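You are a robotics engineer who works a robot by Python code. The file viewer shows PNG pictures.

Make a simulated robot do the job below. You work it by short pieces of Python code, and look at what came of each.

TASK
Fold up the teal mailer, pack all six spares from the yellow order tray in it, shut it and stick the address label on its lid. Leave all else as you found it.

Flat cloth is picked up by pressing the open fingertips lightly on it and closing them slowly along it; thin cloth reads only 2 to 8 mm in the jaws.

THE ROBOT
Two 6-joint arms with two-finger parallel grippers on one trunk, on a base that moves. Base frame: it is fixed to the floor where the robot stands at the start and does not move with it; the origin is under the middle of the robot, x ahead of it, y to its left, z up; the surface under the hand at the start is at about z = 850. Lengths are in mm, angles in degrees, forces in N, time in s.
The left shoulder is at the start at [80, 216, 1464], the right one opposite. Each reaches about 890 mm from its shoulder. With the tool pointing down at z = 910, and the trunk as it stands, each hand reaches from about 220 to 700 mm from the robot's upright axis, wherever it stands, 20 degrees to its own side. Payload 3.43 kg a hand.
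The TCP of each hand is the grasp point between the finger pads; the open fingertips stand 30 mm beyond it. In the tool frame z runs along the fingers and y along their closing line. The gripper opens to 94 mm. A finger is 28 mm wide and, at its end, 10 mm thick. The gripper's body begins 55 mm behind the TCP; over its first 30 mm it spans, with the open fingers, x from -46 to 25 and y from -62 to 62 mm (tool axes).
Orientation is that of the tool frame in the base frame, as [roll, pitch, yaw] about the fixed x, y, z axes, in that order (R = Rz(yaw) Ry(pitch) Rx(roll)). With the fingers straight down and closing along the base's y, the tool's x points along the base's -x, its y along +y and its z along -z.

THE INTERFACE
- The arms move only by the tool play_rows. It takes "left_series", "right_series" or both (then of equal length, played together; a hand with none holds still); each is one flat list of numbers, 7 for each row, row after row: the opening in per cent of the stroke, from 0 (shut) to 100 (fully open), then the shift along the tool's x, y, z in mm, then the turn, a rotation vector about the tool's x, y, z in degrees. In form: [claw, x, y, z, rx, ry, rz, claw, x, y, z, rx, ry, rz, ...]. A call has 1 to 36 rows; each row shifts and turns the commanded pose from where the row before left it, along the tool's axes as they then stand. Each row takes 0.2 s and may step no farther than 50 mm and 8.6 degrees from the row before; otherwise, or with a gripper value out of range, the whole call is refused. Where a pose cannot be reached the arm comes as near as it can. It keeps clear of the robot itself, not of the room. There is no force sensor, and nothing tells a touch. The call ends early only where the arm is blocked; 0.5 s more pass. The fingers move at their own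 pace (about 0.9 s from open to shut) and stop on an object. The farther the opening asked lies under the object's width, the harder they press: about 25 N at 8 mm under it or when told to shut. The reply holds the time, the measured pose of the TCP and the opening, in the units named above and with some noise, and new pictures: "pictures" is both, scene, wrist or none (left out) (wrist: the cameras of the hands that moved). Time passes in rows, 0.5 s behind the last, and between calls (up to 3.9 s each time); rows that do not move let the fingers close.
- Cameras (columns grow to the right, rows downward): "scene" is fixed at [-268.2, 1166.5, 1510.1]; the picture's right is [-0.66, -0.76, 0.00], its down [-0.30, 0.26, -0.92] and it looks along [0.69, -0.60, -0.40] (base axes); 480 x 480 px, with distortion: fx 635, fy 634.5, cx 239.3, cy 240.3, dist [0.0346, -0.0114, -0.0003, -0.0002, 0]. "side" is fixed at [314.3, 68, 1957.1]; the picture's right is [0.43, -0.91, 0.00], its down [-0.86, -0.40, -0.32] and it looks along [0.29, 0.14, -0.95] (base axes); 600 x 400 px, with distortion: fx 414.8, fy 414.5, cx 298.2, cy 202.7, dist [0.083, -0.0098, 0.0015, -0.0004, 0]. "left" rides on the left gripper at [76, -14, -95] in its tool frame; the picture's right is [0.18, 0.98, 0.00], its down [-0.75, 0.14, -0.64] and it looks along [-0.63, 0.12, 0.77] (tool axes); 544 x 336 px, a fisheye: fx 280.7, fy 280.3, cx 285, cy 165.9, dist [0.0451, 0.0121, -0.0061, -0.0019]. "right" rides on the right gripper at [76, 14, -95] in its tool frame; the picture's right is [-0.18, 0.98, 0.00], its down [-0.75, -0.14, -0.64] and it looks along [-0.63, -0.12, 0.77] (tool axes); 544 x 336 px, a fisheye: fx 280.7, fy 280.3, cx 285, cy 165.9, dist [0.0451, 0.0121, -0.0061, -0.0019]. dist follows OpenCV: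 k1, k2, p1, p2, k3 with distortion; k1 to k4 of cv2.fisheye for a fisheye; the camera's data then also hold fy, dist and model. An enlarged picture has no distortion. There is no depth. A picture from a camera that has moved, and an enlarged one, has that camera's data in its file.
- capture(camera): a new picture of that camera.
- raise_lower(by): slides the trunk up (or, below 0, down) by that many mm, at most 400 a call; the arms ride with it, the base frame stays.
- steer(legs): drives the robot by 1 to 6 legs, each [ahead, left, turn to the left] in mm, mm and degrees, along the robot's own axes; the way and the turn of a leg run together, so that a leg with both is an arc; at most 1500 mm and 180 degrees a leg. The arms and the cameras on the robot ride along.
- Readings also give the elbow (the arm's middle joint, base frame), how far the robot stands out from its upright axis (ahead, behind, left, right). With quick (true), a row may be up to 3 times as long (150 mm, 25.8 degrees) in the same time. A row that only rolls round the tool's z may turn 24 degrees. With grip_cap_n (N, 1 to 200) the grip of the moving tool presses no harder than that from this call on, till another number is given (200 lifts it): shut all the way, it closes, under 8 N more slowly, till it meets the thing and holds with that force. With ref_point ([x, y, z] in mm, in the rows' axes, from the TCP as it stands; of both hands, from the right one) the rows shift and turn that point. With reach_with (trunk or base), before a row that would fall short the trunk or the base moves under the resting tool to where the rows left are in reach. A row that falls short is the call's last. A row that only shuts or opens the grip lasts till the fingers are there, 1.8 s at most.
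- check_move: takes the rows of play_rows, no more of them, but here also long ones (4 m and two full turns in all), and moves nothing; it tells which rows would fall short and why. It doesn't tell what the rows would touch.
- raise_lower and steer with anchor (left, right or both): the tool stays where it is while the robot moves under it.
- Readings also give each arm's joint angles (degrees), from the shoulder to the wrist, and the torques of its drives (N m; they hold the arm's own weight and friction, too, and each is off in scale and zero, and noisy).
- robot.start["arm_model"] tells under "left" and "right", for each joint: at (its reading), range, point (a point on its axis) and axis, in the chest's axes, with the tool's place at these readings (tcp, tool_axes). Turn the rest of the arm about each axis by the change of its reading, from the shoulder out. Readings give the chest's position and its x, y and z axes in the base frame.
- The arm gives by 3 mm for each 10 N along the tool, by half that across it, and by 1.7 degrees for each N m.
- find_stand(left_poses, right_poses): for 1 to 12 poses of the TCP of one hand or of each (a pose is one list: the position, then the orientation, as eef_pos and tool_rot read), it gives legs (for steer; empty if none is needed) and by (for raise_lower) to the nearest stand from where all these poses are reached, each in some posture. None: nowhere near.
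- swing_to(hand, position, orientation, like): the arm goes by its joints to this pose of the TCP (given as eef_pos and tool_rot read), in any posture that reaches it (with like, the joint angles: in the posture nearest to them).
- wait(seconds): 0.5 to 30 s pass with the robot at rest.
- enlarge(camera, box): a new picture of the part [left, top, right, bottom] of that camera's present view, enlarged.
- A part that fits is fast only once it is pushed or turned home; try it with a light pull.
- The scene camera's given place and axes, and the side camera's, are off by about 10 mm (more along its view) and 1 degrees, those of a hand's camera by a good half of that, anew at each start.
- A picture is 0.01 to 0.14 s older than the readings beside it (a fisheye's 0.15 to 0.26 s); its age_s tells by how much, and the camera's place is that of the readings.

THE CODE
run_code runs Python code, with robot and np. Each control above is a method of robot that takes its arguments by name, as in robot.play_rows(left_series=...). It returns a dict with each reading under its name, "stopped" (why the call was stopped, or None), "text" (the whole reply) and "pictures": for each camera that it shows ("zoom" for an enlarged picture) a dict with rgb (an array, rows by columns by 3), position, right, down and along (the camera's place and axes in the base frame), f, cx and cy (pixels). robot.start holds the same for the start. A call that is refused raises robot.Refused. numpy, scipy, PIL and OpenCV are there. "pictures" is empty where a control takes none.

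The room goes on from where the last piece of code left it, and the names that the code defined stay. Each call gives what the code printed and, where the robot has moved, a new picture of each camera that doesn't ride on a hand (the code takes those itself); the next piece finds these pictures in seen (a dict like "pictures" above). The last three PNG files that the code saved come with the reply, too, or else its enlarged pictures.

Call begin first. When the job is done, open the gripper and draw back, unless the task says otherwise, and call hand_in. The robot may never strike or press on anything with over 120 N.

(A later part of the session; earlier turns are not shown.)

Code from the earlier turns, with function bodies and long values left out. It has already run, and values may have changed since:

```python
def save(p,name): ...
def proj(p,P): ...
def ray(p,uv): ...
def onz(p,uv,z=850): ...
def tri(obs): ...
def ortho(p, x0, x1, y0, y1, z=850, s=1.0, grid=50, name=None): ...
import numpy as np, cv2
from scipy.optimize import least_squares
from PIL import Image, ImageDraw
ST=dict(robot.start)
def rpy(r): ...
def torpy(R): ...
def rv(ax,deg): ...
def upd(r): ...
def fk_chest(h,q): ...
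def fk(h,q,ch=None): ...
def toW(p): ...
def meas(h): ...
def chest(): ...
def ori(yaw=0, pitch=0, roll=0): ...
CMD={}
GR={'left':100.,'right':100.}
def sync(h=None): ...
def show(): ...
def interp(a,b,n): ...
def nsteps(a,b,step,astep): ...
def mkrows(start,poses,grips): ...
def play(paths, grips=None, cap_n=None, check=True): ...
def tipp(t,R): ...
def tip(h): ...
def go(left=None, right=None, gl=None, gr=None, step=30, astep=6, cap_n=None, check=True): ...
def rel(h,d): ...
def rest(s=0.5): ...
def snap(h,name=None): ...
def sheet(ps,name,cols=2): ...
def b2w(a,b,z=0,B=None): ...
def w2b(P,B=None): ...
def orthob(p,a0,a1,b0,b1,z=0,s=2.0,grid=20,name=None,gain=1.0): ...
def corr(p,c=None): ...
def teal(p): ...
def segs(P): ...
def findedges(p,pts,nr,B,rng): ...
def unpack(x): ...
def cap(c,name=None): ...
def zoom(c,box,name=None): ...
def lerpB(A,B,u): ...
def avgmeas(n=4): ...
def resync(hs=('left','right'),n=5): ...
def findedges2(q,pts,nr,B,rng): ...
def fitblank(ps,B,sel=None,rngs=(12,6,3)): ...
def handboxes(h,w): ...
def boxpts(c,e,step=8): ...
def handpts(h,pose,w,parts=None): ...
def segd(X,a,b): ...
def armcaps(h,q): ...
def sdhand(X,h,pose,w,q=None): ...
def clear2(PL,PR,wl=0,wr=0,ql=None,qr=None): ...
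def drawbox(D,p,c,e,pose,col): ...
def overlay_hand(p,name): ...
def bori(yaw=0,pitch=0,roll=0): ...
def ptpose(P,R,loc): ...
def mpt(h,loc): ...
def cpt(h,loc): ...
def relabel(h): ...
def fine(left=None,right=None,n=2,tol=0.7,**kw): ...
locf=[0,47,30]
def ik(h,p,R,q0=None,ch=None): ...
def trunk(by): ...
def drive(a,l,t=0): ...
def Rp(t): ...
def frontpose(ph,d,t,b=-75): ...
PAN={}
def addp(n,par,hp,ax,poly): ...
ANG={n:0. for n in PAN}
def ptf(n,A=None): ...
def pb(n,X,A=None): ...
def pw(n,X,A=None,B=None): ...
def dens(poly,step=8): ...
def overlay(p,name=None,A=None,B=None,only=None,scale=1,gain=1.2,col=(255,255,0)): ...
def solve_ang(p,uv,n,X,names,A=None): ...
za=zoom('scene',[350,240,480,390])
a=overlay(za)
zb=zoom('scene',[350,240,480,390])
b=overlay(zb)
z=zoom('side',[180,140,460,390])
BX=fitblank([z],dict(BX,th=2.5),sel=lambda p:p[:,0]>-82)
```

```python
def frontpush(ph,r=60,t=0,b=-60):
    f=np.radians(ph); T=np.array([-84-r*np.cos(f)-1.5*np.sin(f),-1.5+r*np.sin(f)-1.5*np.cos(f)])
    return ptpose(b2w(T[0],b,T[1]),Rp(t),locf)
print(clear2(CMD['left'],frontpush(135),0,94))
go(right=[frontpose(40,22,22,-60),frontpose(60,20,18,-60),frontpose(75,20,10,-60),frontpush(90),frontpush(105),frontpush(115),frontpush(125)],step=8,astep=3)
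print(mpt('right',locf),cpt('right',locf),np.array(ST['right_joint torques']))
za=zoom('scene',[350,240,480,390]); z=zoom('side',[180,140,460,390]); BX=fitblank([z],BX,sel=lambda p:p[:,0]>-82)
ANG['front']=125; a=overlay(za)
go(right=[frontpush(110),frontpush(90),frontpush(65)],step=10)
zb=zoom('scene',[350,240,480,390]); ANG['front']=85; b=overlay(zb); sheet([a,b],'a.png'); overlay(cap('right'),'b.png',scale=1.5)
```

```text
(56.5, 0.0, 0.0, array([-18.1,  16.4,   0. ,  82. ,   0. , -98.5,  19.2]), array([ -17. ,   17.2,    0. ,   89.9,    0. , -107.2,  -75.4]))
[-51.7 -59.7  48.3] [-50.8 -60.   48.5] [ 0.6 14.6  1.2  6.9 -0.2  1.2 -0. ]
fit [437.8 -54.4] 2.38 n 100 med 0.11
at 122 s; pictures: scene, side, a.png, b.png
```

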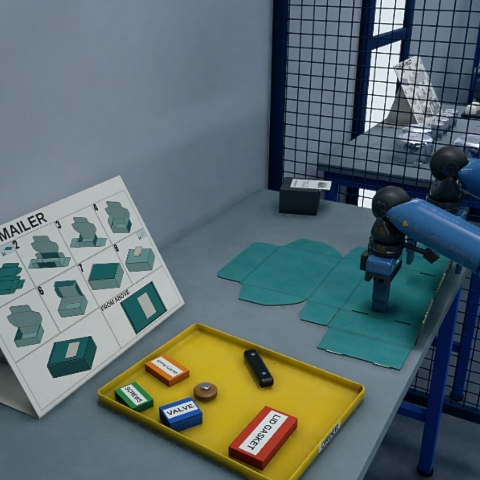

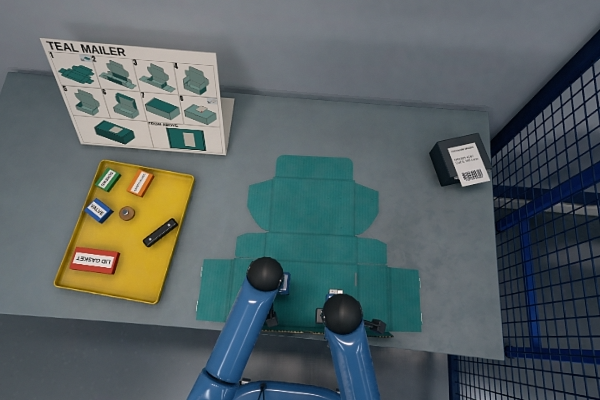

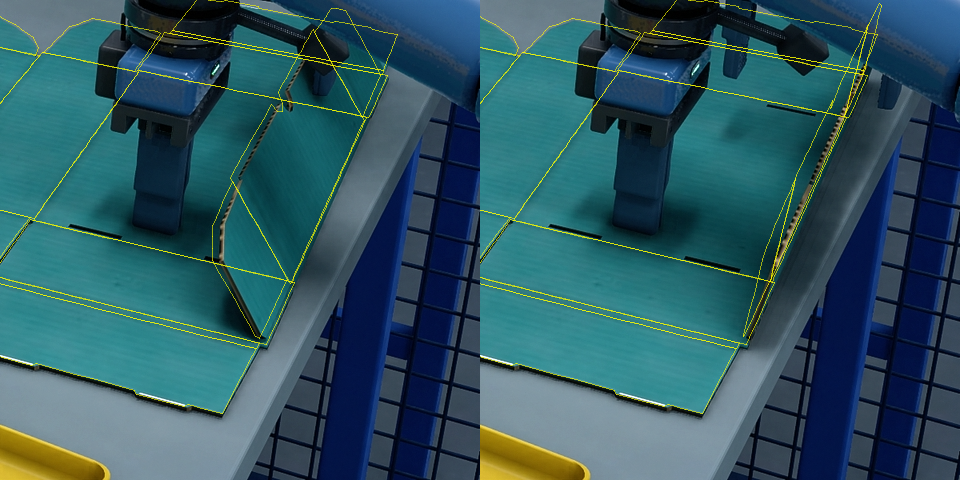

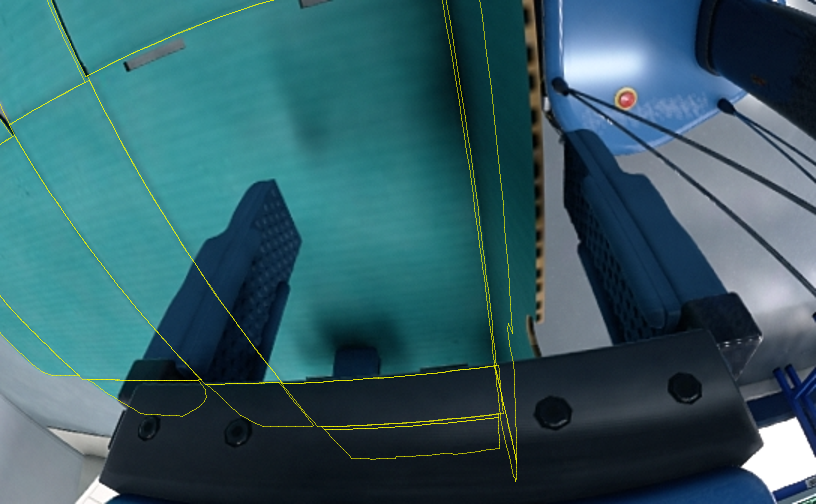

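```python
def ang_edge(p,uvs,n,X0,X1,name,A=None):
    A=dict(A or ANG); rays=[ray(p,uv) for uv in uvs]
    def f(x):
        A[name]=x[0]; a=pw(n,X0,A); b=pw(n,X1,A); d=(b-a)/np.linalg.norm(b-a); out=[]
        for o,v in rays: c=np.cross(v,d); out.append((a-o)@c/np.linalg.norm(c))
        return out
    s=least_squares(f,[A[name]]); print(name,round(s.x[0],1),'res',s.fun); return s.x[0]
pr=cap('right'); ang_edge(pr,[(536/1.5,150/1.5),(539/1.5,280/1.5)],'front',[-161.3,-100,-1.5],[-161.3,100,-1.5],'front')
solve_ang(za,(222,262),'feL',[-144,205,-1.5],['front'],dict(ANG,front=120))
go(right=[frontpush(90),frontpush(110),frontpush(125),frontpush(138)],step=8,astep=3)
print(mpt('right',locf),cpt('right',locf),np.array(ST['right_joint torques']))
za=zoom('scene',[350,240,480,390]); ANG['front']=136; a=overlay(za)
go(right=[frontpush(120),frontpush(100),frontpush(75)],step=10)
zb=zoom('scene',[350,240,480,390]); ANG['front']=90; b=overlay(zb); sheet([a,b],'a.png'); pr=cap('right'); overlay(pr,'b.png',scale=1.5)
```

```text
front 78.6 res [-0.1  0.1]
{'front': np.float64(121.2)} res [-1.1 -3.9]
[-41.8 -60.1  41.1] [-40.4 -60.   39.8] [ 0.1 13.4  1.1  5.3  0.1  1.7 -0.1]
at 127 s; pictures: scene, side, a.png, b.png
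```

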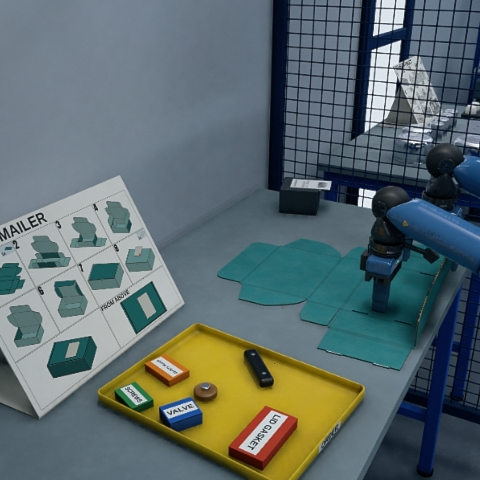

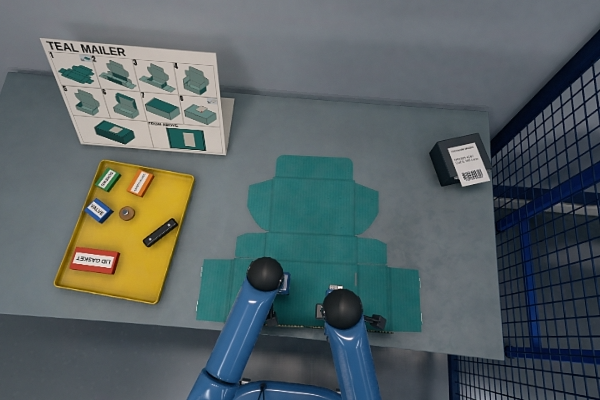

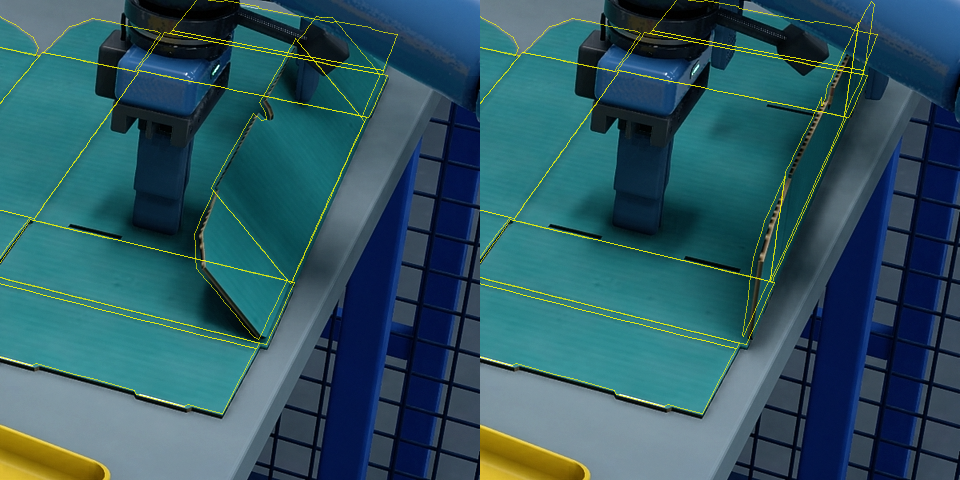

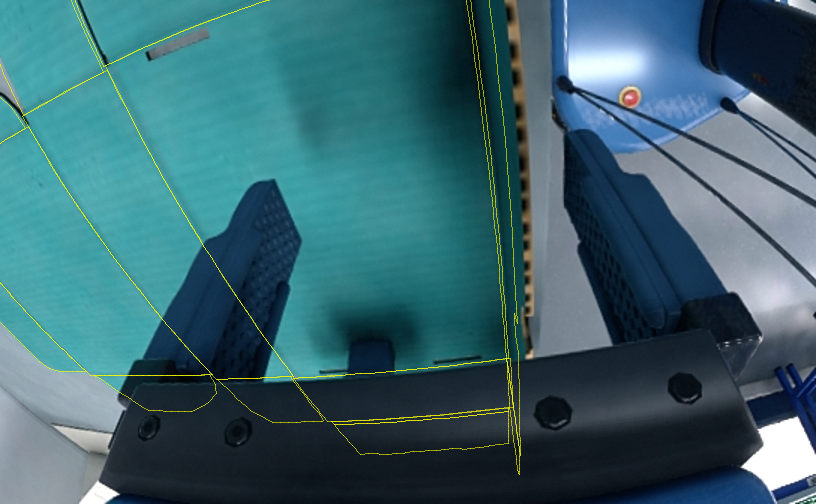

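```python
ang_edge(pr,[(521/1.5,120/1.5),(529/1.5,280/1.5)],'front',[-161.3,-100,-1.5],[-161.3,100,-1.5],'front')
go(right=[frontpush(90),frontpush(110),frontpush(130),frontpush(143)],step=8,astep=3)
print(mpt('right',locf),cpt('right',locf),np.array(ST['right_joint torques']))
go(right=[frontpush(120),frontpush(100),frontpush(75)],step=10)
pr=cap('right'); overlay(pr,'a.png',scale=1.5); rest(10); pr2=cap('right'); overlay(pr2,'b.png',scale=1.5)
```

```text
front 87.6 res [-0.1  0.1]
[-40.7 -59.8  38. ] [-37.  -60.   35.8] [ 0.7 13.7  0.9  5.3 -0.3  2.1 -0.1]
at 142 s; pictures: scene, side, a.png, b.png
```

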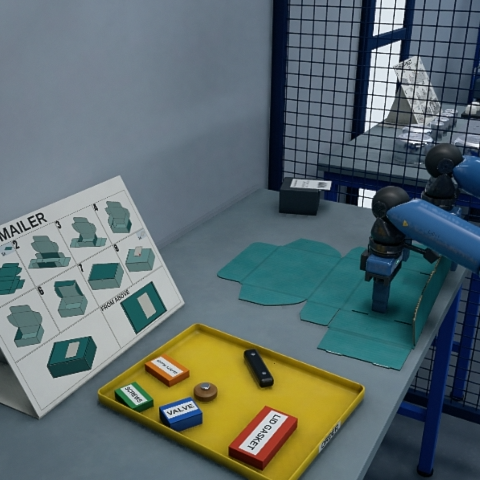

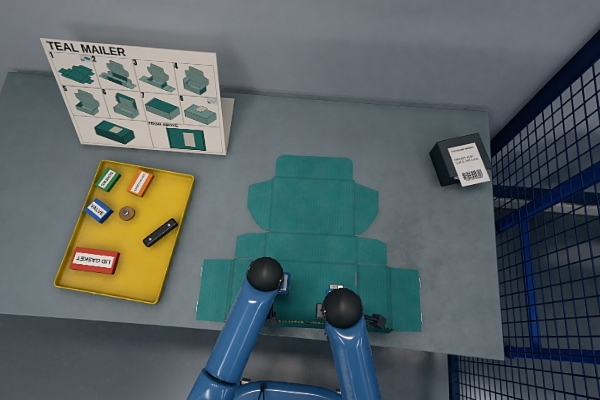

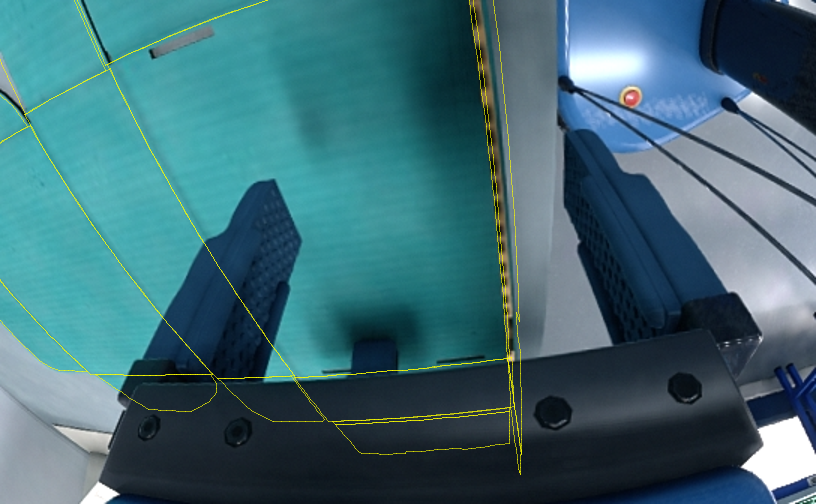

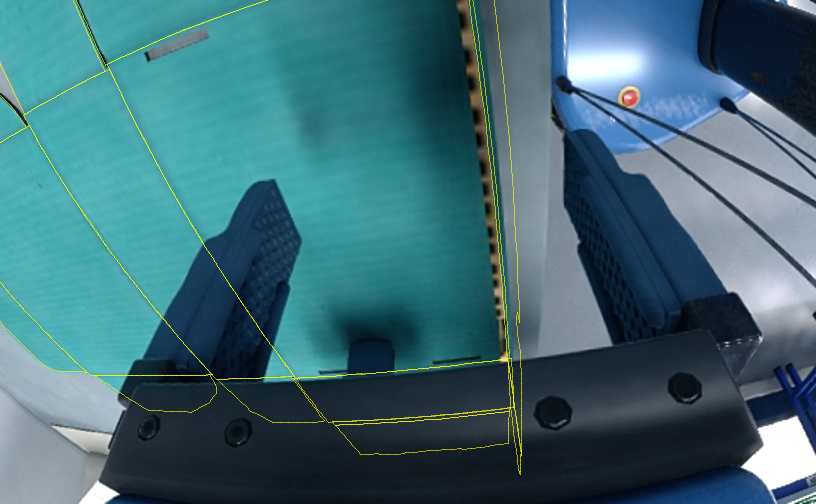

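```python
ANG['front']=ang_edge(pr2,[(473/1.5,100/1.5),(497/1.5,290/1.5)],'front',[-161.3,-100,-1.5],[-161.3,100,-1.5],'front')
z=zoom('side',[180,140,460,390]); BX=fitblank([z],BX,sel=lambda p:p[:,0]>-82)
# rotation plan: keep the blank clear of tray, board, dispenser
B2=dict(c=np.array([425.,10.]),th=-90.,z=BX['z'])
zf=cap('side'); I=ortho(zf,100,1100,-600,700,s=0.8,grid=100); D=ImageDraw.Draw(I)
def rotB(u): 
    B=lerpB(BX,B2,u); B['c']=np.array([BX['c'][0]*(1-u)+B2['c'][0]*u+25*np.sin(np.pi*u),BX['c'][1]*(1-u**3)+B2['c'][1]*u**3]); return B
for u,col in((0.25,'red'),(.5,'orange'),(.75,'white'),(1,'cyan')):
    for n in PAN:
        X=pw(n,dens(PAN[n]['poly']),None,rotB(u)); D.line([((700-y)*.8,(1100-x)*.8) for x,y,_ in X],fill=col)
I.save('a.png')
for u in(0,.25,.5,.75,1):
    B=rotB(u); print(ik('right',*tipp(b2w(-82,-30,35,B),ori(90+B['th']))))
print(ST['stands out'])
```

```text
front 96.7 res [-0.3  0.3]
fit [437.8 -54.5] 2.44 n 110 med 0.18
(array([ -24.4,    5.9,    0. ,  104.1,    0. , -110.1,  -68.3]), 3.349190635590216e-13)
(array([ -28.5,    9.4,    0. ,   99.7,    0. , -109.1,  -41.1]), 1.308754558945327e-13)
(array([ -32.5,   14.1,    0. ,   93.2,    0. , -107.5,  -14. ]), 2.796146139490755e-13)
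(array([ -36.8,   19.7,    0. ,   85.2,    0.1, -105. ,   13.4]), 1.564582934188322e-13)
(array([ -41.2,   26.8,    0. ,   74.1,    0.1, -101. ,   40.9]), 1.0273785325815406e-13)
[563.0, 390.0, 361.0, 336.0]
at 142 s; pictures: a.png
```

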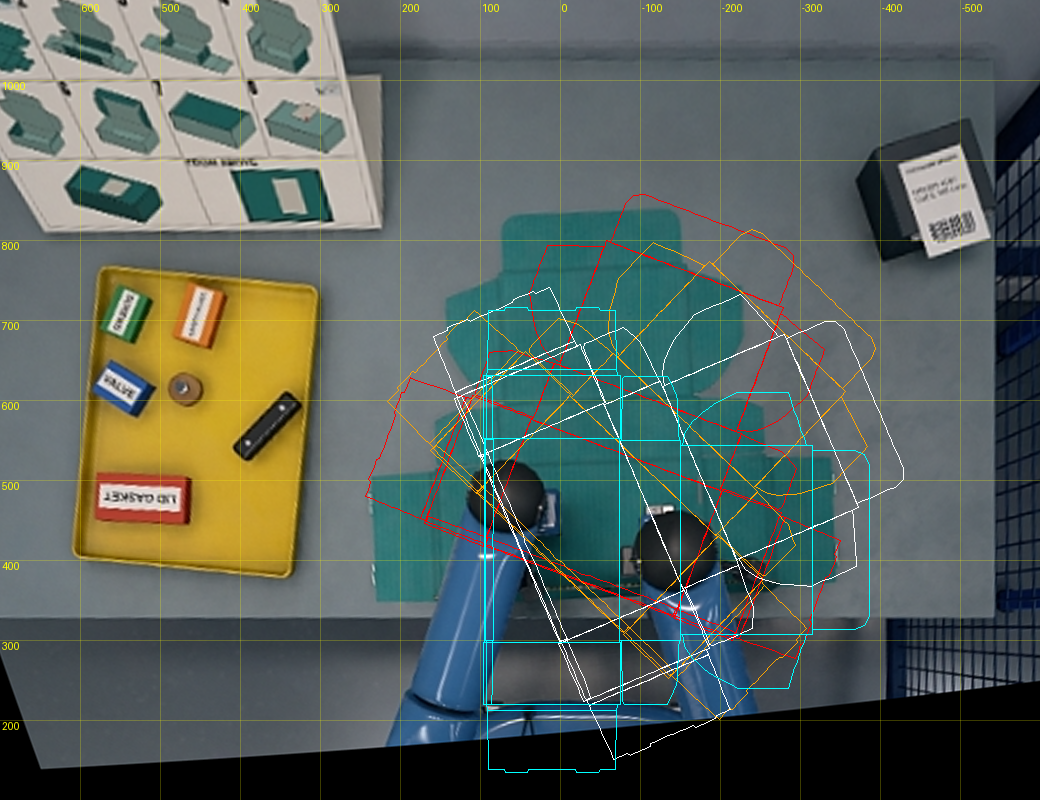

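```python
go(right=[tipp(b2w(-84,-60,50),bori(90)),tipp(b2w(-84,-60,95),bori(90))],check=False); show()
```

```text
left tcp [444.9  41.7 882.3] tip [445.1  41.6 852.3] err [ 2.4 -0.   7.3] rerr [-0.3 -0.3 -0.1] w 0.0 q [-18.   16.6   0.   83.4   0.2 -99.7  19.1]
right tcp [ 357.  -119.8  945. ] tip [ 357.1 -119.8  915. ] err [  0.6  -1.8 -33. ] rerr [ 0.  -0.2 -0.1] w 93.3 q [ -20.2    5.1    0.   110.2   -0.1 -115.2  -72.4]
chest [ -73.4  -29.2 1405.1] t 142.7 stopped None
at 143 s; pictures: scene, side
```

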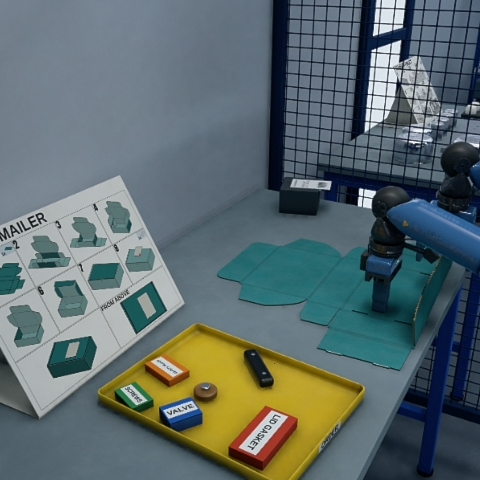

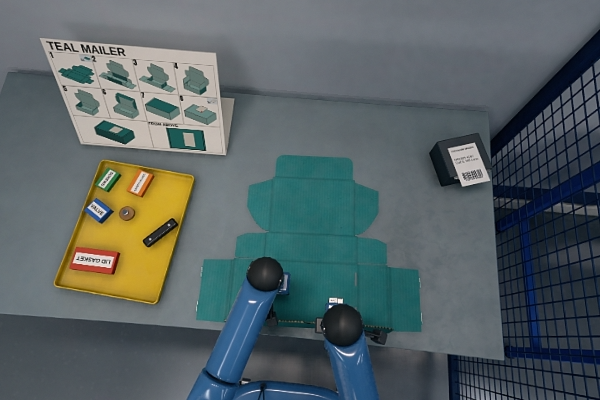

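```python
print(ST['text'][:600]); sync('right')
go(right=tipp(b2w(-84,-60,105),bori(90,0,-20))); show()
go(right=tipp([400,-200,980],ori(120,0,-20)),left=tipp(b2w(10,95,30),bori(0))); show()
cap('right','a.png')
```

```text
t: 142.7
left_eef_pos: [403.8, 191.4, 882.3]
left_tool_rot: [-179.7, 0.3, -159.4]
left_grip_width: 0.0
left_joint angles: [-18.0, 16.6, 0.0, 83.4, 0.2, -99.7, 19.1]
left_joint torques: [-0.37, 4.44, 0.41, 1.08, -0.02, -0.25, 0.08]
left_elbow: [83.3, 185.1, 1069.2]
right_eef_pos: [376.5, 9.5, 945.0]
right_tool_rot: [-179.8, 0.0, -67.7]
right_grip_width: 93.3
right_joint angles: [-20.2, 5.1, 0.0, 110.2, -0.1, -115.2, -72.4]
right_joint torques: [-0.1, 8.88, 1.11, 5.48, 0.14, -0.17, -0.13]
right_elbow: [144.6, -182.3, 1047.2]
right hand out of reach, approached as far as the arm can: row 3 (row 3
left tcp [444.9  41.7 882.3] tip [445.1  41.6 852.3] err [ 2.4 -0.   7.3] rerr [-0.3 -0.4 -0. ] w 0.0 q [-18.   16.6   0.   83.4   0.2 -99.6  19.1]
right tcp [ 346.4 -115.8  986.5] tip [ 356.7 -115.3  958.3] err [0.2 2.7 0.3] rerr [ 0.  -0.1 -0. ] w 93.3 q [ -25.5   -4.5    0.   126.8   -7.8 -103.6  -70.3]
chest [ -73.8  -29.3 1405.1] t 143.9 stopped None
left tcp [443.8  40.9 911.9] tip [443.8  40.9 881.9] err [ 0.1 -0.  -1.1] rerr [ 0.1  0.1 -0.1] w 0.0 q [ -18.2   17.     0.    88.2   -0.1 -105.2   20.9]
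right tcp [ 389.8 -202.3 1008.3] tip [ 398.7 -197.1  980.1] err [-1.3  2.8  0.1] rerr [ 0.2 -0.1  0.2] w 93.3 q [  -1.4    1.     0.   125.3   10.3 -108.2 -114.3]
chest [ -70.1  -28.3 1406. ] t 145.8 stopped None
at 146 s; pictures: scene, side, a.png
```

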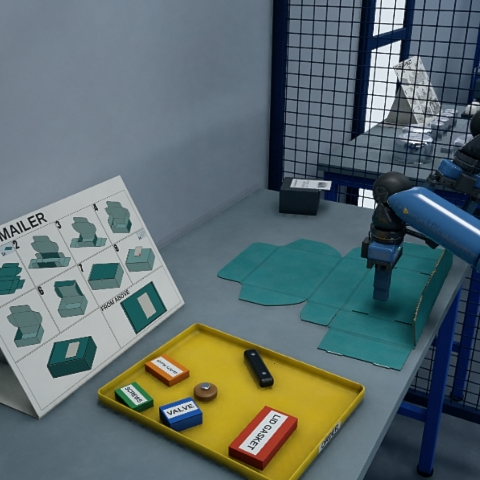

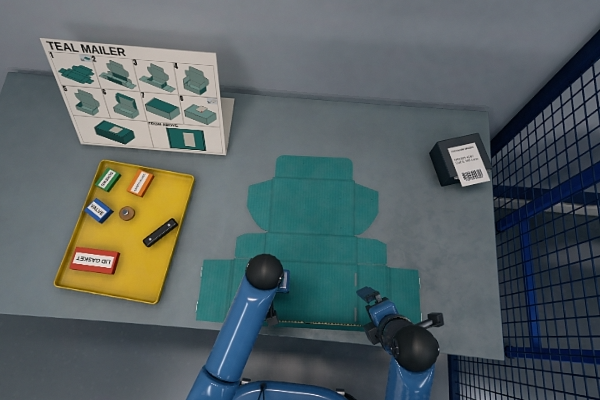

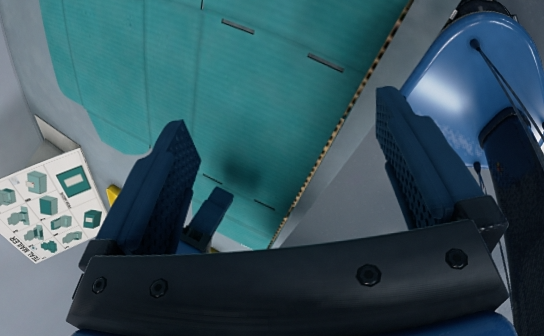

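```python
pr=cap('right')
for uv in[(490,170),(505,240),(515,300)]:
    o,v=ray(pr,uv); print(o+v*(-30-o[1])/v[1])
def play(paths,grips=None,cap_n=None,check=True):
    grips=grips or {}; n=max(len(v) for v in paths.values())
    P={h:list(v)+[v[-1]]*(n-len(v)) for h,v in paths.items()}
    G={}
    for h in P:
        g=grips.get(h,GR[h]); g=list(g) if hasattr(g,'__len__') else [g]*n
        G[h]=g+[g[-1]]*(n-len(g))
    if check:
        for h in P:
            q=None
            for k in sorted(set(list(range(0,n,2))+[n-1])):
                q,e=ik(h,*P[h][k],q)
                if e>3: raise RuntimeError(f'{h} row {k}/{n} unreachable e={e:.1f} q={q}')
    for i in range(0,n,36):
        kw={h+'_series':mkrows(CMD[h],P[h][i:i+36],G[h][i:i+36]) for h in P}
        if cap_n: kw['grip_cap_n']=cap_n
        r=upd(robot.play_rows(**kw)); ST['text']=r['text']
        for h in P: CMD[h]=P[h][min(n,i+36)-1]; GR[h]=G[h][min(n,i+36)-1]
        extra=[l for l in r['text'].split('\n') if not l.startswith(('t:','left_','right_','trunk travel','robot x','stands out','chest '))]
        if extra: print('NOTE',extra)
        if r['stopped'] or any('out of reach' in l or 'short' in l for l in extra):
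            print('STOPPED',r['stopped']); show()
            for h in P: sync(h)
            raise RuntimeError('stopped')
    return r
def frameR(z,x):
    z=np.array(z,float); z/=np.linalg.norm(z); x=np.array(x,float); x=x-z*(x@z); x/=np.linalg.norm(x); return np.array([x,np.cross(z,x),z]).T
def B3(B=None): return rv([0,0,1],(B or BX)['th'])
def panelpose(n,X,zdir,xdir,A=None,B=None):
    R,t=ptf(n,A); return (pw(n,np.array(X,float),A,B),B3(B)@R@frameR(zdir,xdir))
for xr,zt,yr in((-250,1405,-30),(-300,1300,-30),(-350,1300,-30),(-300,1300,60),(-350,1200,-30)):
  for camsign in(1,-1):
    ch=(np.array([xr,yr,zt]),np.eye(3)); print(xr,zt,yr,camsign)
    q=np.array([0,0,0,60,0,30,0.])
    for ph in(0,45,90,135):
        pose=panelpose('beR',[135,-165,-1.5],[0,1,0],[camsign,0,0],dict(ANG,back=ph),B2); q,e=ik('right',*pose,q,ch); print('  ',ph,q,round(e,1))
```

```text
[-33.3 -30.  575.8]
[-34.2 -30.  765.7]
[-42.9 -30.  881.7]
-250 1405 -30 1
   0 [ -28.2   -6.1    0.    66.4   47.2   40.  -129.6] 0.0
   45 [ -27.6   -8.     0.    72.8   43.6   36.8 -172. ] 17.7
   90 [ -17.6  -11.3    0.    83.8   -4.9   15.4 -172. ] 73.1
   135 [ -42.7   -1.7    0.    69.5 -112.3  -47.1 -104. ] 0.0
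-250 1405 -30 -1
   0 [-28.2  -6.1   0.   66.4  47.2  40.   50.4] 0.0
   45 [-31.1  -8.6   0.   76.4  58.   37.5  -6.8] 0.0
   90 [-37.3  -6.6   0.   77.6  66.8  41.2 -60.4] 0.0
   135 [ -42.7   -1.7    0.    69.4   67.7   47.1 -103.9] 0.0
-300 1300 -30 1
   0 [ -23.7   -7.1    0.    88.4   71.    25.1 -159.1] 0.0
   45 [ -18.9   -7.7    0.    90.    38.6   17.6 -172. ] 38.4
   90 [-31.9  -4.8   0.   95.5 -88.9 -32.  -91.2] 0.0
   135 [ -37.    -1.3    0.    89.   -92.9  -37.1 -131.3] 0.0
-300 1300 -30 -1
   0 [-23.7  -7.1   0.   88.4  71.   25.1  20.8] 0.0
   45 [-26.2  -7.3   0.   95.2  85.8  26.3 -40.3] 0.0
   90 [-32.   -4.8   0.   95.4  91.   31.9 -91.2] 0.0
   135 [ -37.    -1.3    0.    89.    87.    37.1 -131.2] 0.0
-350 1300 -30 1
   0 [ -20.3    0.3    0.    80.6   67.    22.2 -155.3] 0.0
   45 [ -17.3    0.     0.    82.4   38.5   17.  -172. ] 33.7
   90 [-27.8   2.1   0.   87.9 -89.9 -27.8 -90.1] 0.0
   135 [ -32.6    5.4    0.    81.3  -95.1  -32.7 -128.9] 0.0
-350 1300 -30 -1
   0 [-20.4   0.3   0.   80.6  67.   22.2  24.7] 0.0
   45 [-22.6  -0.1   0.   87.6  84.3  22.7 -38.8] 0.0
   90 [-27.8   2.1   0.   87.9  90.   27.8 -90. ] 0.0
   135 [ -32.6    5.4    0.    81.2   84.8   32.7 -128.8] 0.0
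-300 1300 60 1
   0 [  -6.3  -10.7    0.    91.8   35.6   10.9 -125.1] 0.0
   45 [  -6.8  -11.6    0.    97.6   37.3    7.2 -172. ] 11.5
   90 [-16.5 -10.7   0.  101.1 -88.5 -16.5 -91.5] 0.0
   135 [ -23.2   -8.4    0.    96.3  -94.9  -23.3 -129.7] 0.0
-300 1300 60 -1
   0 [ -6.3 -10.7   0.   91.8  35.7  10.9  54.8] 0.0
   45 [ -9.4 -11.6   0.   99.2  75.8   9.7 -30.6] 0.0
   90 [-16.5 -10.7   0.  101.1  91.4  16.5 -91.4] 0.0
   135 [ -23.2   -8.4    0.    96.3   85.    23.2 -129.6] 0.0
-350 1200 -30 1
   0 [-20.3  -1.5   0.  100.7 -66.5 -22.3 -25.1] 0.0
   45 [-22.6  -0.1   0.  105.7 -57.1 -27.3 -81. ] 0.0
   90 [ -27.8    2.7    0.   105.2  -59.7  -32.7 -124.8] 0.0
   135 [ -32.6    5.2    0.    99.6  -68.2  -35.4 -161.1] 0.0
-350 1200 -30 -1
   0 [-20.4  -1.5   0.  100.7 113.4  22.3 -25.1] 0.0
   45 [-22.6  -0.1   0.  105.7 122.8  27.3 -81. ] 0.0
   90 [ -27.8    2.7    0.   105.2  120.2   32.7 -124.7] 0.0
   135 [ -32.6    5.2    0.    99.6  111.7   35.4 -161. ] 0.0
at 146 s; pictures: none, as the robot has not moved
```

```python
def earpose(ph,B=None,back=0,beta=30,dz=0):
    z=np.array([-np.sin(np.radians(beta)),np.cos(np.radians(beta)),0]); X=np.array([122,-158,-1.5+dz])-(30+back)*z
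    return panelpose('beR',X,z,[-1,0,0],dict(ANG,back=ph,beR=0),B)
for xr,zt,yr in((-200,1405,-30),(-250,1405,-30),(-250,1340,-30)):
    ch=(np.array([xr,yr,zt]),np.eye(3)); print(xr,zt,yr); q=np.array([0,0,0,60,0,30,0.])
    for ph in(0,20,45,70,90,110,140):
        q,e=ik('right',*earpose(ph,B2),q,ch); print('  ',ph,q,round(e,1))
go(left=[tipp([450,60,960],ori(0,20)),tipp([450,330,1000],ori(0,25))],gl=100)
go(right=tipp(b2w(-86,-35,105),bori(90,0,-20)),gr=50)
go(right=[tipp(b2w(-84,-35,60),bori(90,0,-4)),tipp(b2w(-84,-35,35),bori(90))],step=10); show()
cap('right','a.png')
```

```text
-200 1405 -30
   0 [ -5.  -16.6   0.   75.5 -42.   39.1 125. ] 0.0
   20 [ -7.9 -21.3   0.   90.1 -63.3  22.8 130.2] 0.0
   45 [-18.6 -23.5   0.  102.6  19.4 -10.4  28.7] 0.0
   70 [-32.8 -21.1   0.  107.7 -37.8 -32.1  66.7] 0.0
   90 [-43.1 -16.2   0.  105.7 -50.1 -50.4  62.3] 0.0
   110 [-50.7 -10.    0.   98.7 -59.4 -64.8  54.4] 0.0
   140 [-57.7   0.1   0.   79.9 -72.6 -78.9  42.9] 0.0
-250 1405 -30
   0 [ -4.   -9.4   0.   69.6 -44.5  38.8 127.5] 0.0
   20 [ -6.2 -14.1   0.   84.8 -69.4  23.5 136.2] 0.0
   45 [ -12.6  -16.2    0.    95.3 -125.6   13.3  172. ] 11.0
   70 [ -14.1  -15.8    0.    98.3 -148.5   16.7  172. ] 49.5
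   90 [ -16.1  -14.7    0.   100.7 -164.    22.6  172. ] 78.1
   110 [ -17.3  -13.9    0.    97.4 -164.    17.2  154.7] 115.3
   140 [-51.2   4.9   0.   74.2 -73.5 -72.6  41.8] 0.0
-250 1340 -30
   0 [ -4.  -15.    0.   87.9 -58.9  30.8 144.9] 0.0
   20 [ -6.2 -17.7   0.  100.  -97.4  22.1 166.5] 0.0
   45 [  -9.   -18.3    0.   105.7 -125.8   21.2  172. ] 28.6
   70 [ -11.4  -17.5    0.   110.4 -149.6   27.1  172. ] 60.3
   90 [ -14.5  -15.7    0.   113.  -164.    33.9  172. ] 83.6
   110 [ -15.7  -15.4    0.   110.3 -164.    29.   155.4] 120.8
   140 [ -18.7  -14.9    0.    99.3 -164.     6.3  122. ] 164.3
NOTE ["left joints allow a turn about the tool's z of: [150.0, -190.0]"]
NOTE ["right joints allow a turn about the tool's z of: [230.0, -100.0]"]
NOTE ["right joints allow a turn about the tool's z of: [240.0, -100.0]"]
left tcp [ 436.1  330.8 1023.9] tip [448.8 330.8 996.7] err [-1.2  0.8 -3.3] rerr [ 0. -0.  0.] w 93.9 q [  23.2    8.5    0.   117.7    9.7 -102.8  -18.8]
right tcp [353.9 -92.3 917.3] tip [353.8 -92.1 887.3] err [-1.5  0.7 -0.7] rerr [0.3 0.2 0.3] w 47.3 q [ -24.     5.     0.   105.3    0.3 -110.3  -68.9]
chest [ -70.  -28. 1406.] t 152.6 stopped None
at 153 s; pictures: scene, side, a.png
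```

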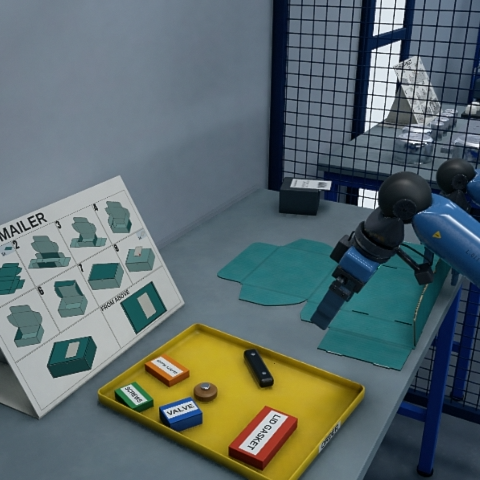

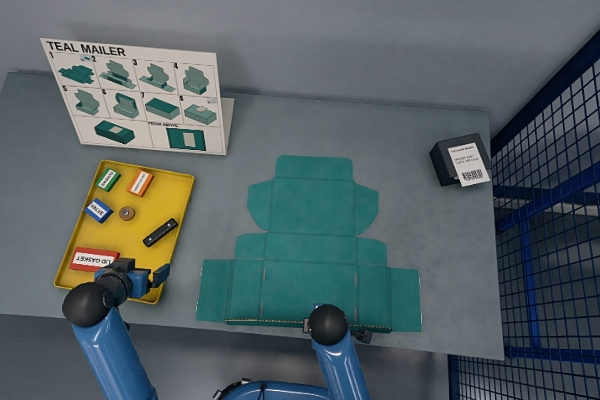

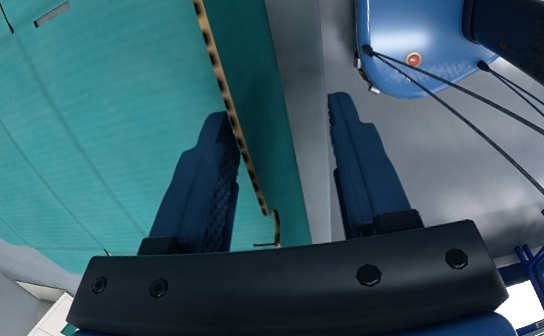

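```python
go(gr=0); show()
path=[]
for u in np.linspace(0,1,37)[1:]:
    B=rotB(u); path.append(tipp(b2w(-84,-35,35,B),ori(90+B['th'])))
play({'right':path}); show()
z=zoom('side',[190,170,480,400]); BX=fitblank([z],B2,sel=lambda p:(p[:,0]>-82)&(p[:,1]>-130)); overlay(z,'a.png',scale=1.5)
```

```text
NOTE ["right joints allow a turn about the tool's z of: [240.0, -100.0]"]
left tcp [ 435.8  330.8 1024.1] tip [448.5 330.8 996.9] err [-1.5  0.8 -3.1] rerr [ 0. -0.  0.] w 93.9 q [  23.2    8.5    0.   117.7    9.7 -102.8  -18.8]
right tcp [354.2 -91.5 918.2] tip [354.2 -91.5 888.2] err [-1.2  1.6  0.2] rerr [-0.1 -0.1  0.1] w 7.0 q [ -24.2    5.1    0.   105.3   -0.1 -110.4  -68.8]
chest [ -70.5  -28.  1406. ] t 153.8 stopped None
NOTE ["right joints allow a turn about the tool's z of: [130.0, -210.0]"]
left tcp [ 435.9  330.8 1023.9] tip [448.6 330.8 996.7] err [-1.4  0.8 -3.3] rerr [ 0. -0.  0.] w 93.9 q [  23.2    8.5    0.   117.7    9.7 -102.9  -18.8]
right tcp [389.8  96.3 917.3] tip [389.6  96.2 887.3] err [-0.2  2.3 -0.7] rerr [-0.1  0.4  0.1] w 7.0 q [ -42.    26.2    0.    75.2    0.2 -101.8   41.6]
chest [ -70.2  -28.  1405.9] t 161.6 stopped None
fit [421.9  12. ] -89.95 n 87 med 0.13
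at 162 s; pictures: scene, side, a.png
```

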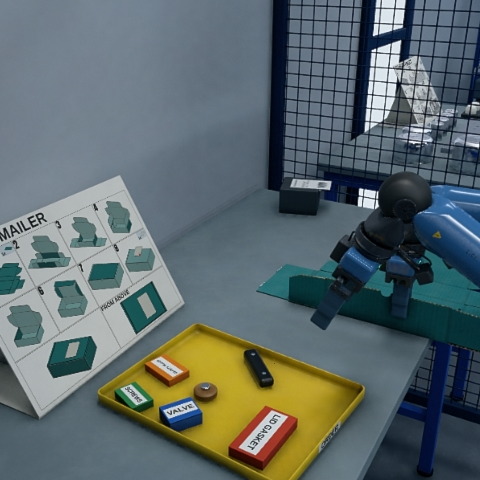

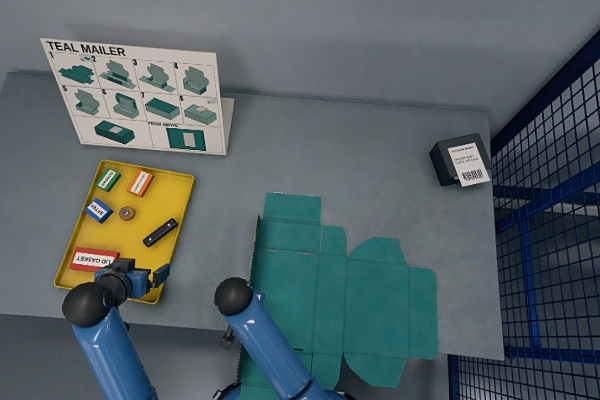

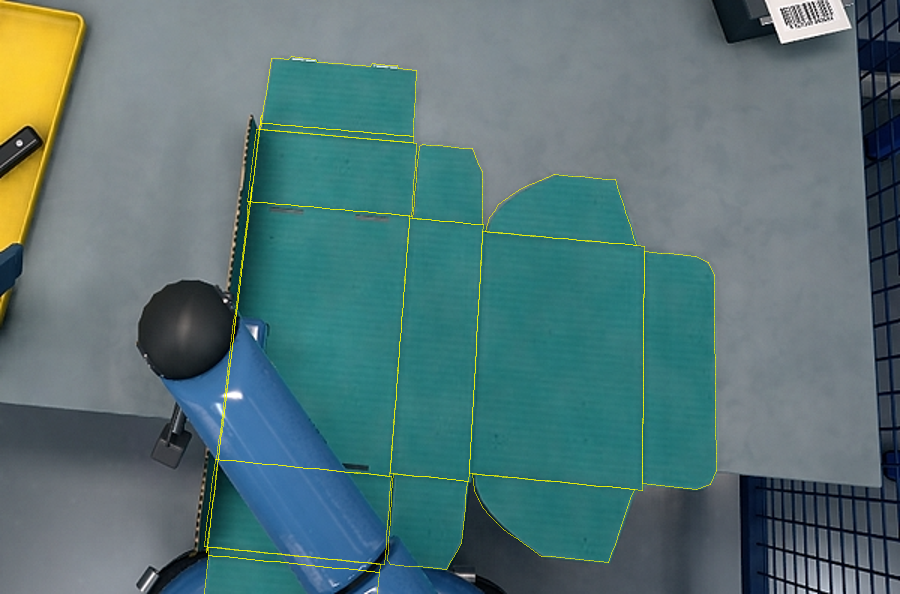

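```python
cap('right','a.png'); zoom('right',[190,70,370,250],'b.png'); zoom('scene',[360,250,440,330],'c.png')
```

```text
at 162 s; pictures: a.png, b.png, c.png
```

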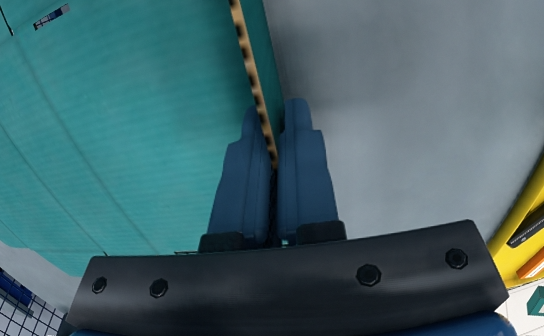

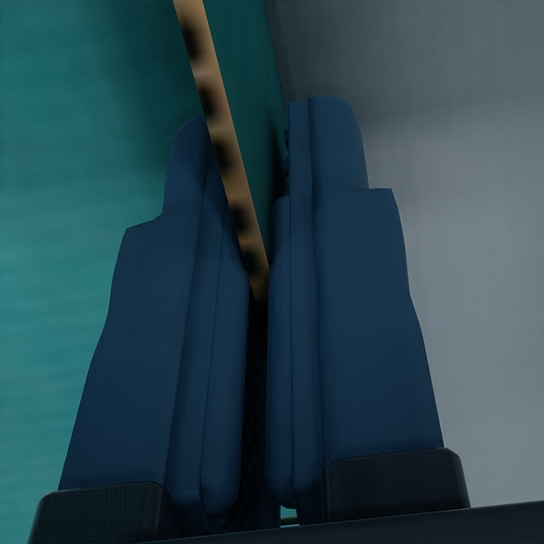

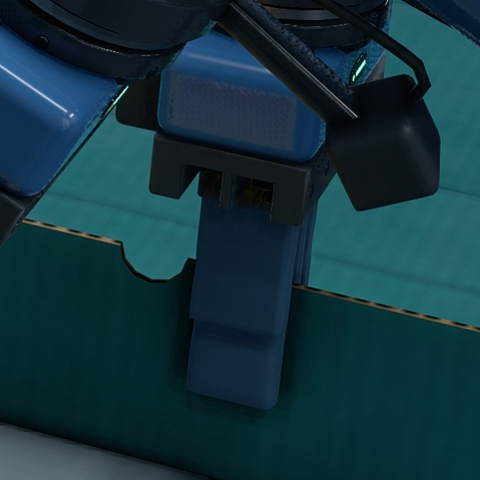

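```python
_play=play
import builtins
def play(paths,grips=None,cap_n=None,check=True):
    grips=grips or {}; n=max(len(v) for v in paths.values())
    P={h:list(v)+[v[-1]]*(n-len(v)) for h,v in paths.items()}
    G={}
    for h in P:
        g=grips.get(h,GR[h]); g=list(g) if hasattr(g,'__len__') else [g]*n
        G[h]=g+[g[-1]]*(n-len(g))
    if check:
        for h in P:
            q=None
            for k in sorted(set(list(range(0,n,2))+[n-1])):
                q,e=ik(h,*P[h][k],q)
                if e>3: raise RuntimeError(f'{h} row {k}/{n} unreachable e={e:.1f} q={q}')
    for i in range(0,n,36):
        kw={h+'_series':mkrows(CMD[h],P[h][i:i+36],G[h][i:i+36]) for h in P}
        if cap_n: kw['grip_cap_n']=cap_n
        r=upd(robot.play_rows(**kw)); ST['text']=r['text']
        for h in P: CMD[h]=P[h][min(n,i+36)-1]; GR[h]=G[h][min(n,i+36)-1]
        extra=[l for l in r['text'].split('\n') if not l.startswith(('t:','left_','right_','trunk travel','robot x','stands out','chest ')) and 'joints allow' not in l]
        if extra: print('NOTE',extra)
        if r['stopped'] or any('out of reach' in l or 'short' in l for l in extra):
            print('STOPPED',r['stopped']); show()
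            for h in P: sync(h)
            raise RuntimeError('stopped')
    return r
go(gr=45)
go(right=[tipp(b2w(-84,-35,85),bori(90,4)),tipp(b2w(-84,-35,130),bori(90,20))],step=15)
go(right=tipp([400,-150,1010],ori(0,35)))
drive(-180,0); show()
z=zoom('side',[190,170,480,400]); BX=fitblank([z],BX,sel=lambda p:(p[:,0]>-82)&(p[:,1]>-130))
q=np.array([-4,-9,0,70,135,-39,-52.])
q,e=ik('right',*earpose(0,back=60),q); print(q,e)
for ph in(0,20,35,45,55,70,90,110,140):
    q,e=ik('right',*earpose(ph),q); print('  ',ph,q,round(e,1))
```

```text
drive None [-252.6  -27.7 1405. ] -0.4941759311770977
left tcp [ 253.5  330.6 1024.2] tip [266.2 330.6 997. ] err [0. 0. 0.] rerr [0. 0. 0.] w 93.9 q [  23.3    8.6    0.   117.7    9.7 -102.8  -18.8]
right tcp [ 198.5 -149.9 1035.1] tip [ 215.7 -149.9 1010.5] err [0. 0. 0.] rerr [0. 0. 0.] w 42.2 q [-20.6  -6.2   0.  133.5 -11.6 -94.   16. ]
chest [-252.6  -27.7 1405. ] t 169.3 stopped None
fit [421.9  12. ] -89.95 n 100 med 0.11
[  3.8 -16.7   0.   75.6 127.1 -45.1 -47. ] 5.197385031959836e-12
   0 [ -4.4  -9.1   0.   69.4 135.4 -38.8 -52.5] 0.0
   20 [ -6.7 -13.8   0.   84.6 110.4 -23.6 -43.6] 0.0
   35 [-11.1 -15.6   0.   93.   72.4 -14.8 -17.4] 0.0
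   45 [-15.2 -16.    0.   97.3  30.8 -14.   16.4] 0.0
   55 [-19.8 -15.8   0.  100.3  -2.6 -18.7  41.8] 0.0
   70 [-27.2 -14.1   0.  102.4 -28.  -30.1  54.9] 0.0
   90 [-36.6 -10.    0.  100.4 -45.3 -45.8  55.1] 0.0
   110 [-44.2  -4.4   0.   93.3 -57.5 -58.8  50. ] 0.0
   140 [-51.5   5.1   0.   74.1 -73.6 -72.3  41.7] 0.0
at 169 s; pictures: scene, side, 223_zoom.png
```

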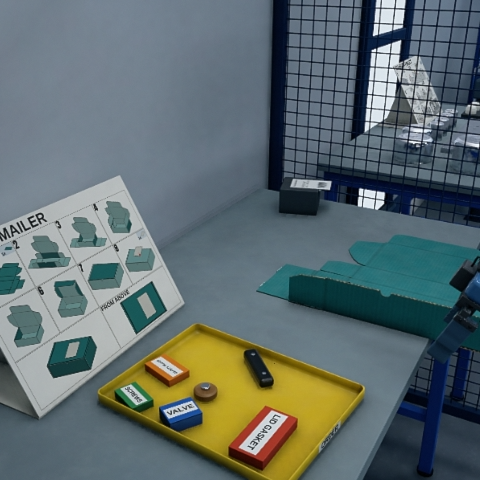

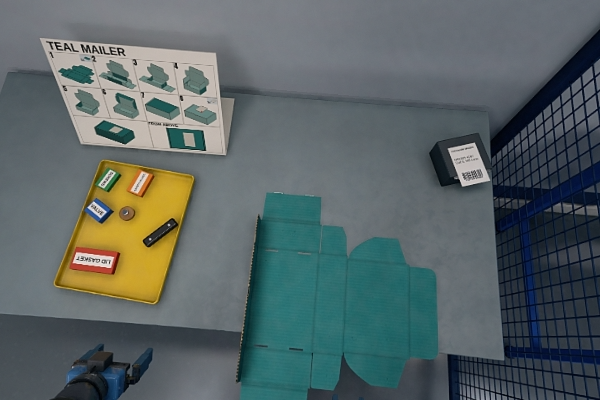

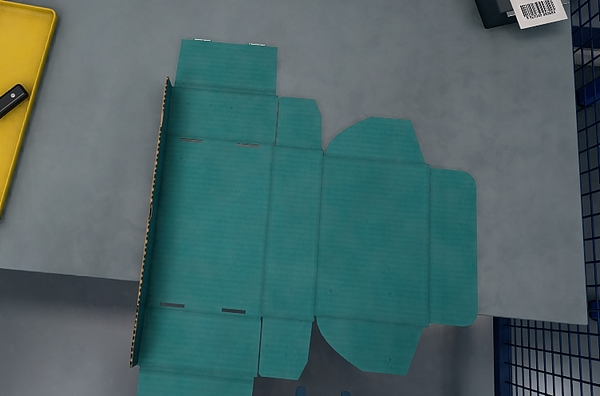

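```python
def panelpts(n,step=10):
    poly=PAN[n]['poly']; lo=poly.min(0); hi=poly.max(0)
    g=np.stack(np.meshgrid(np.arange(lo[0],hi[0],step),np.arange(lo[1],hi[1],step),indexing='ij'),-1).reshape(-1,2)
    k=[cv2.pointPolygonTest(poly[:,:2].astype(np.float32),(float(x),float(y)),False)>0 for x,y in g]
    X=np.concatenate([dens(poly,5)[:,:2],g[k]]); return np.c_[X,np.full(len(X),-1.5)]
PP={n:panelpts(n) for n in PAN}
def bclear(h,pose,w,A=None,B=None,q=None,lim=15,skip=()):
    out={}
    for n in PAN:
        if n in skip: continue
        d=sdhand(pw(n,PP[n],A,B),h,pose,w,q).min()-1.5
        if d<lim: out[n]=round(float(d),1)
    X=handpts(h,pose,w); k=(X[:,0]>320)
    if k.any() and X[k,2].min()-850<lim: out['table']=round(float(X[k,2].min()-850),1)
    return out
def dry(h,poses,w,A=None,q=None,skip=(),lim=15,step=30,astep=8,every=2,start=None):
    cur=start or CMD[h]
    for j,t in enumerate(poses):
        ps=interp(cur,t,nsteps(cur,t,step,astep)); worst={}; em=0
        for i,p in enumerate(ps):
            q,e=ik(h,*p,q); em=max(em,e)
            if i%every==0 or i==len(ps)-1:
                for k,v in bclear(h,p,w,A,None,q,lim,skip).items(): worst[k]=min(v,worst.get(k,99))
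        print(h,j,'tcp',t[0],'q',q,'e',round(em,1),worst); cur=t
    return q
ANG['front']=96
def off(p,d): return (p[0]+np.array(d,float),p[1])
app=[off(earpose(90,back=60),[-10,-90,90]),off(earpose(55,back=60),[-10,-70,60]),off(earpose(30,back=60),[-10,-50,50]),off(earpose(0,back=60),[-10,-40,40]),earpose(0,back=65),earpose(0)]
q=dry('right',app,40)
for ph in(0,20,45,70,90,110,125,140):
    q,e=ik('right',*earpose(ph),q); print(ph,bclear('right',earpose(ph),7,dict(ANG,back=ph),None,q,30))
```

```text
right 0 tcp [ 176.  -162.2 1024.5] q [-25.7 -25.3   0.  133.7 -27.  -54.2  29.8] e 0.0 {}
right 1 tcp [ 176.  -189.8  979.5] q [  1.1 -29.4   0.  124.7  32.7 -35.3   2.9] e 0.0 {}
right 2 tcp [ 176.1 -194.1  943. ] q [ 12.2 -27.3   0.  111.   74.9 -39.4 -18.9] e 0.0 {}
right 3 tcp [ 176.1 -195.2  891.5] q [ 16.7 -20.8   0.   87.1 110.4 -51.6 -30.9] e 0.0 {}
right 4 tcp [ 181.7 -157.7  851.5] q [  4.7 -17.2   0.   76.  126.3 -45.8 -46.5] e 0.0 {}
right 5 tcp [ 238.  -125.2  851.5] q [ -4.4  -9.1   0.   69.4 135.4 -38.8 -52.5] e 0.0 {}
0 {'back': 24.7, 'beR': 2.0, 'sideR': 23.1, 'innerR': 24.1}
20 {'back': 24.7, 'beR': 2.0, 'sideR': 23.2, 'innerR': 24.0}
45 {'back': 24.7, 'beR': 2.0, 'sideR': 23.4, 'innerR': 23.4}
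70 {'back': 24.7, 'beR': 2.0, 'sideR': 24.0, 'innerR': 22.5}
90 {'back': 24.7, 'beR': 2.0, 'sideR': 24.4, 'innerR': 18.8}
110 {'back': 24.7, 'beR': 2.0, 'sideR': 18.3, 'innerR': 12.0}
125 {'back': 24.7, 'beR': 2.0, 'sideR': 12.5, 'stripR': 24.8, 'innerR': 5.7}
140 {'back': 24.7, 'beR': 2.0, 'sideR': 4.9, 'stripR': 14.5, 'innerR': -2.4}
at 169 s; pictures: none, as the robot has not moved
```

```python
go(right=app[:5],gr=45,step=25,astep=5); show()
cap('right','a.png')
go(right=earpose(0),step=15); show()
overlay(cap('right'),'b.png',scale=1.5)
```

```text
left tcp [ 253.4  330.7 1024.4] tip [266.1 330.7 997.2] err [-0.1  0.   0.2] rerr [ 0.1 -0.   0.1] w 93.9 q [  23.3    8.6    0.   117.7    9.7 -102.8  -18.8]
right tcp [ 181.5 -156.9  851.4] tip [ 207.5 -142.   851.3] err [-0.3  0.8 -0.1] rerr [-0.4 -0.1 -0.3] w 42.2 q [  4.5 -17.4   0.   76.3 126.5 -45.2 -46.9]
chest [-253.   -27.6 1405. ] t 175.2 stopped None
left tcp [ 253.2  330.7 1024.4] tip [265.9 330.8 997.2] err [-0.3  0.1  0.2] rerr [ 0.1 -0.   0.1] w 93.9 q [  23.3    8.6    0.   117.7    9.7 -102.8  -18.8]
right tcp [ 238.8 -125.3  852. ] tip [ 264.9 -110.4  851.9] err [ 0.8 -0.2  0.5] rerr [-0.4 -0.1 -0.3] w 42.2 q [ -4.4  -9.1   0.   69.7 135.1 -38.3 -52.5]
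chest [-252.7  -27.3 1404.5] t 177.4 stopped None
at 177 s; pictures: scene, side, a.png, b.png
```

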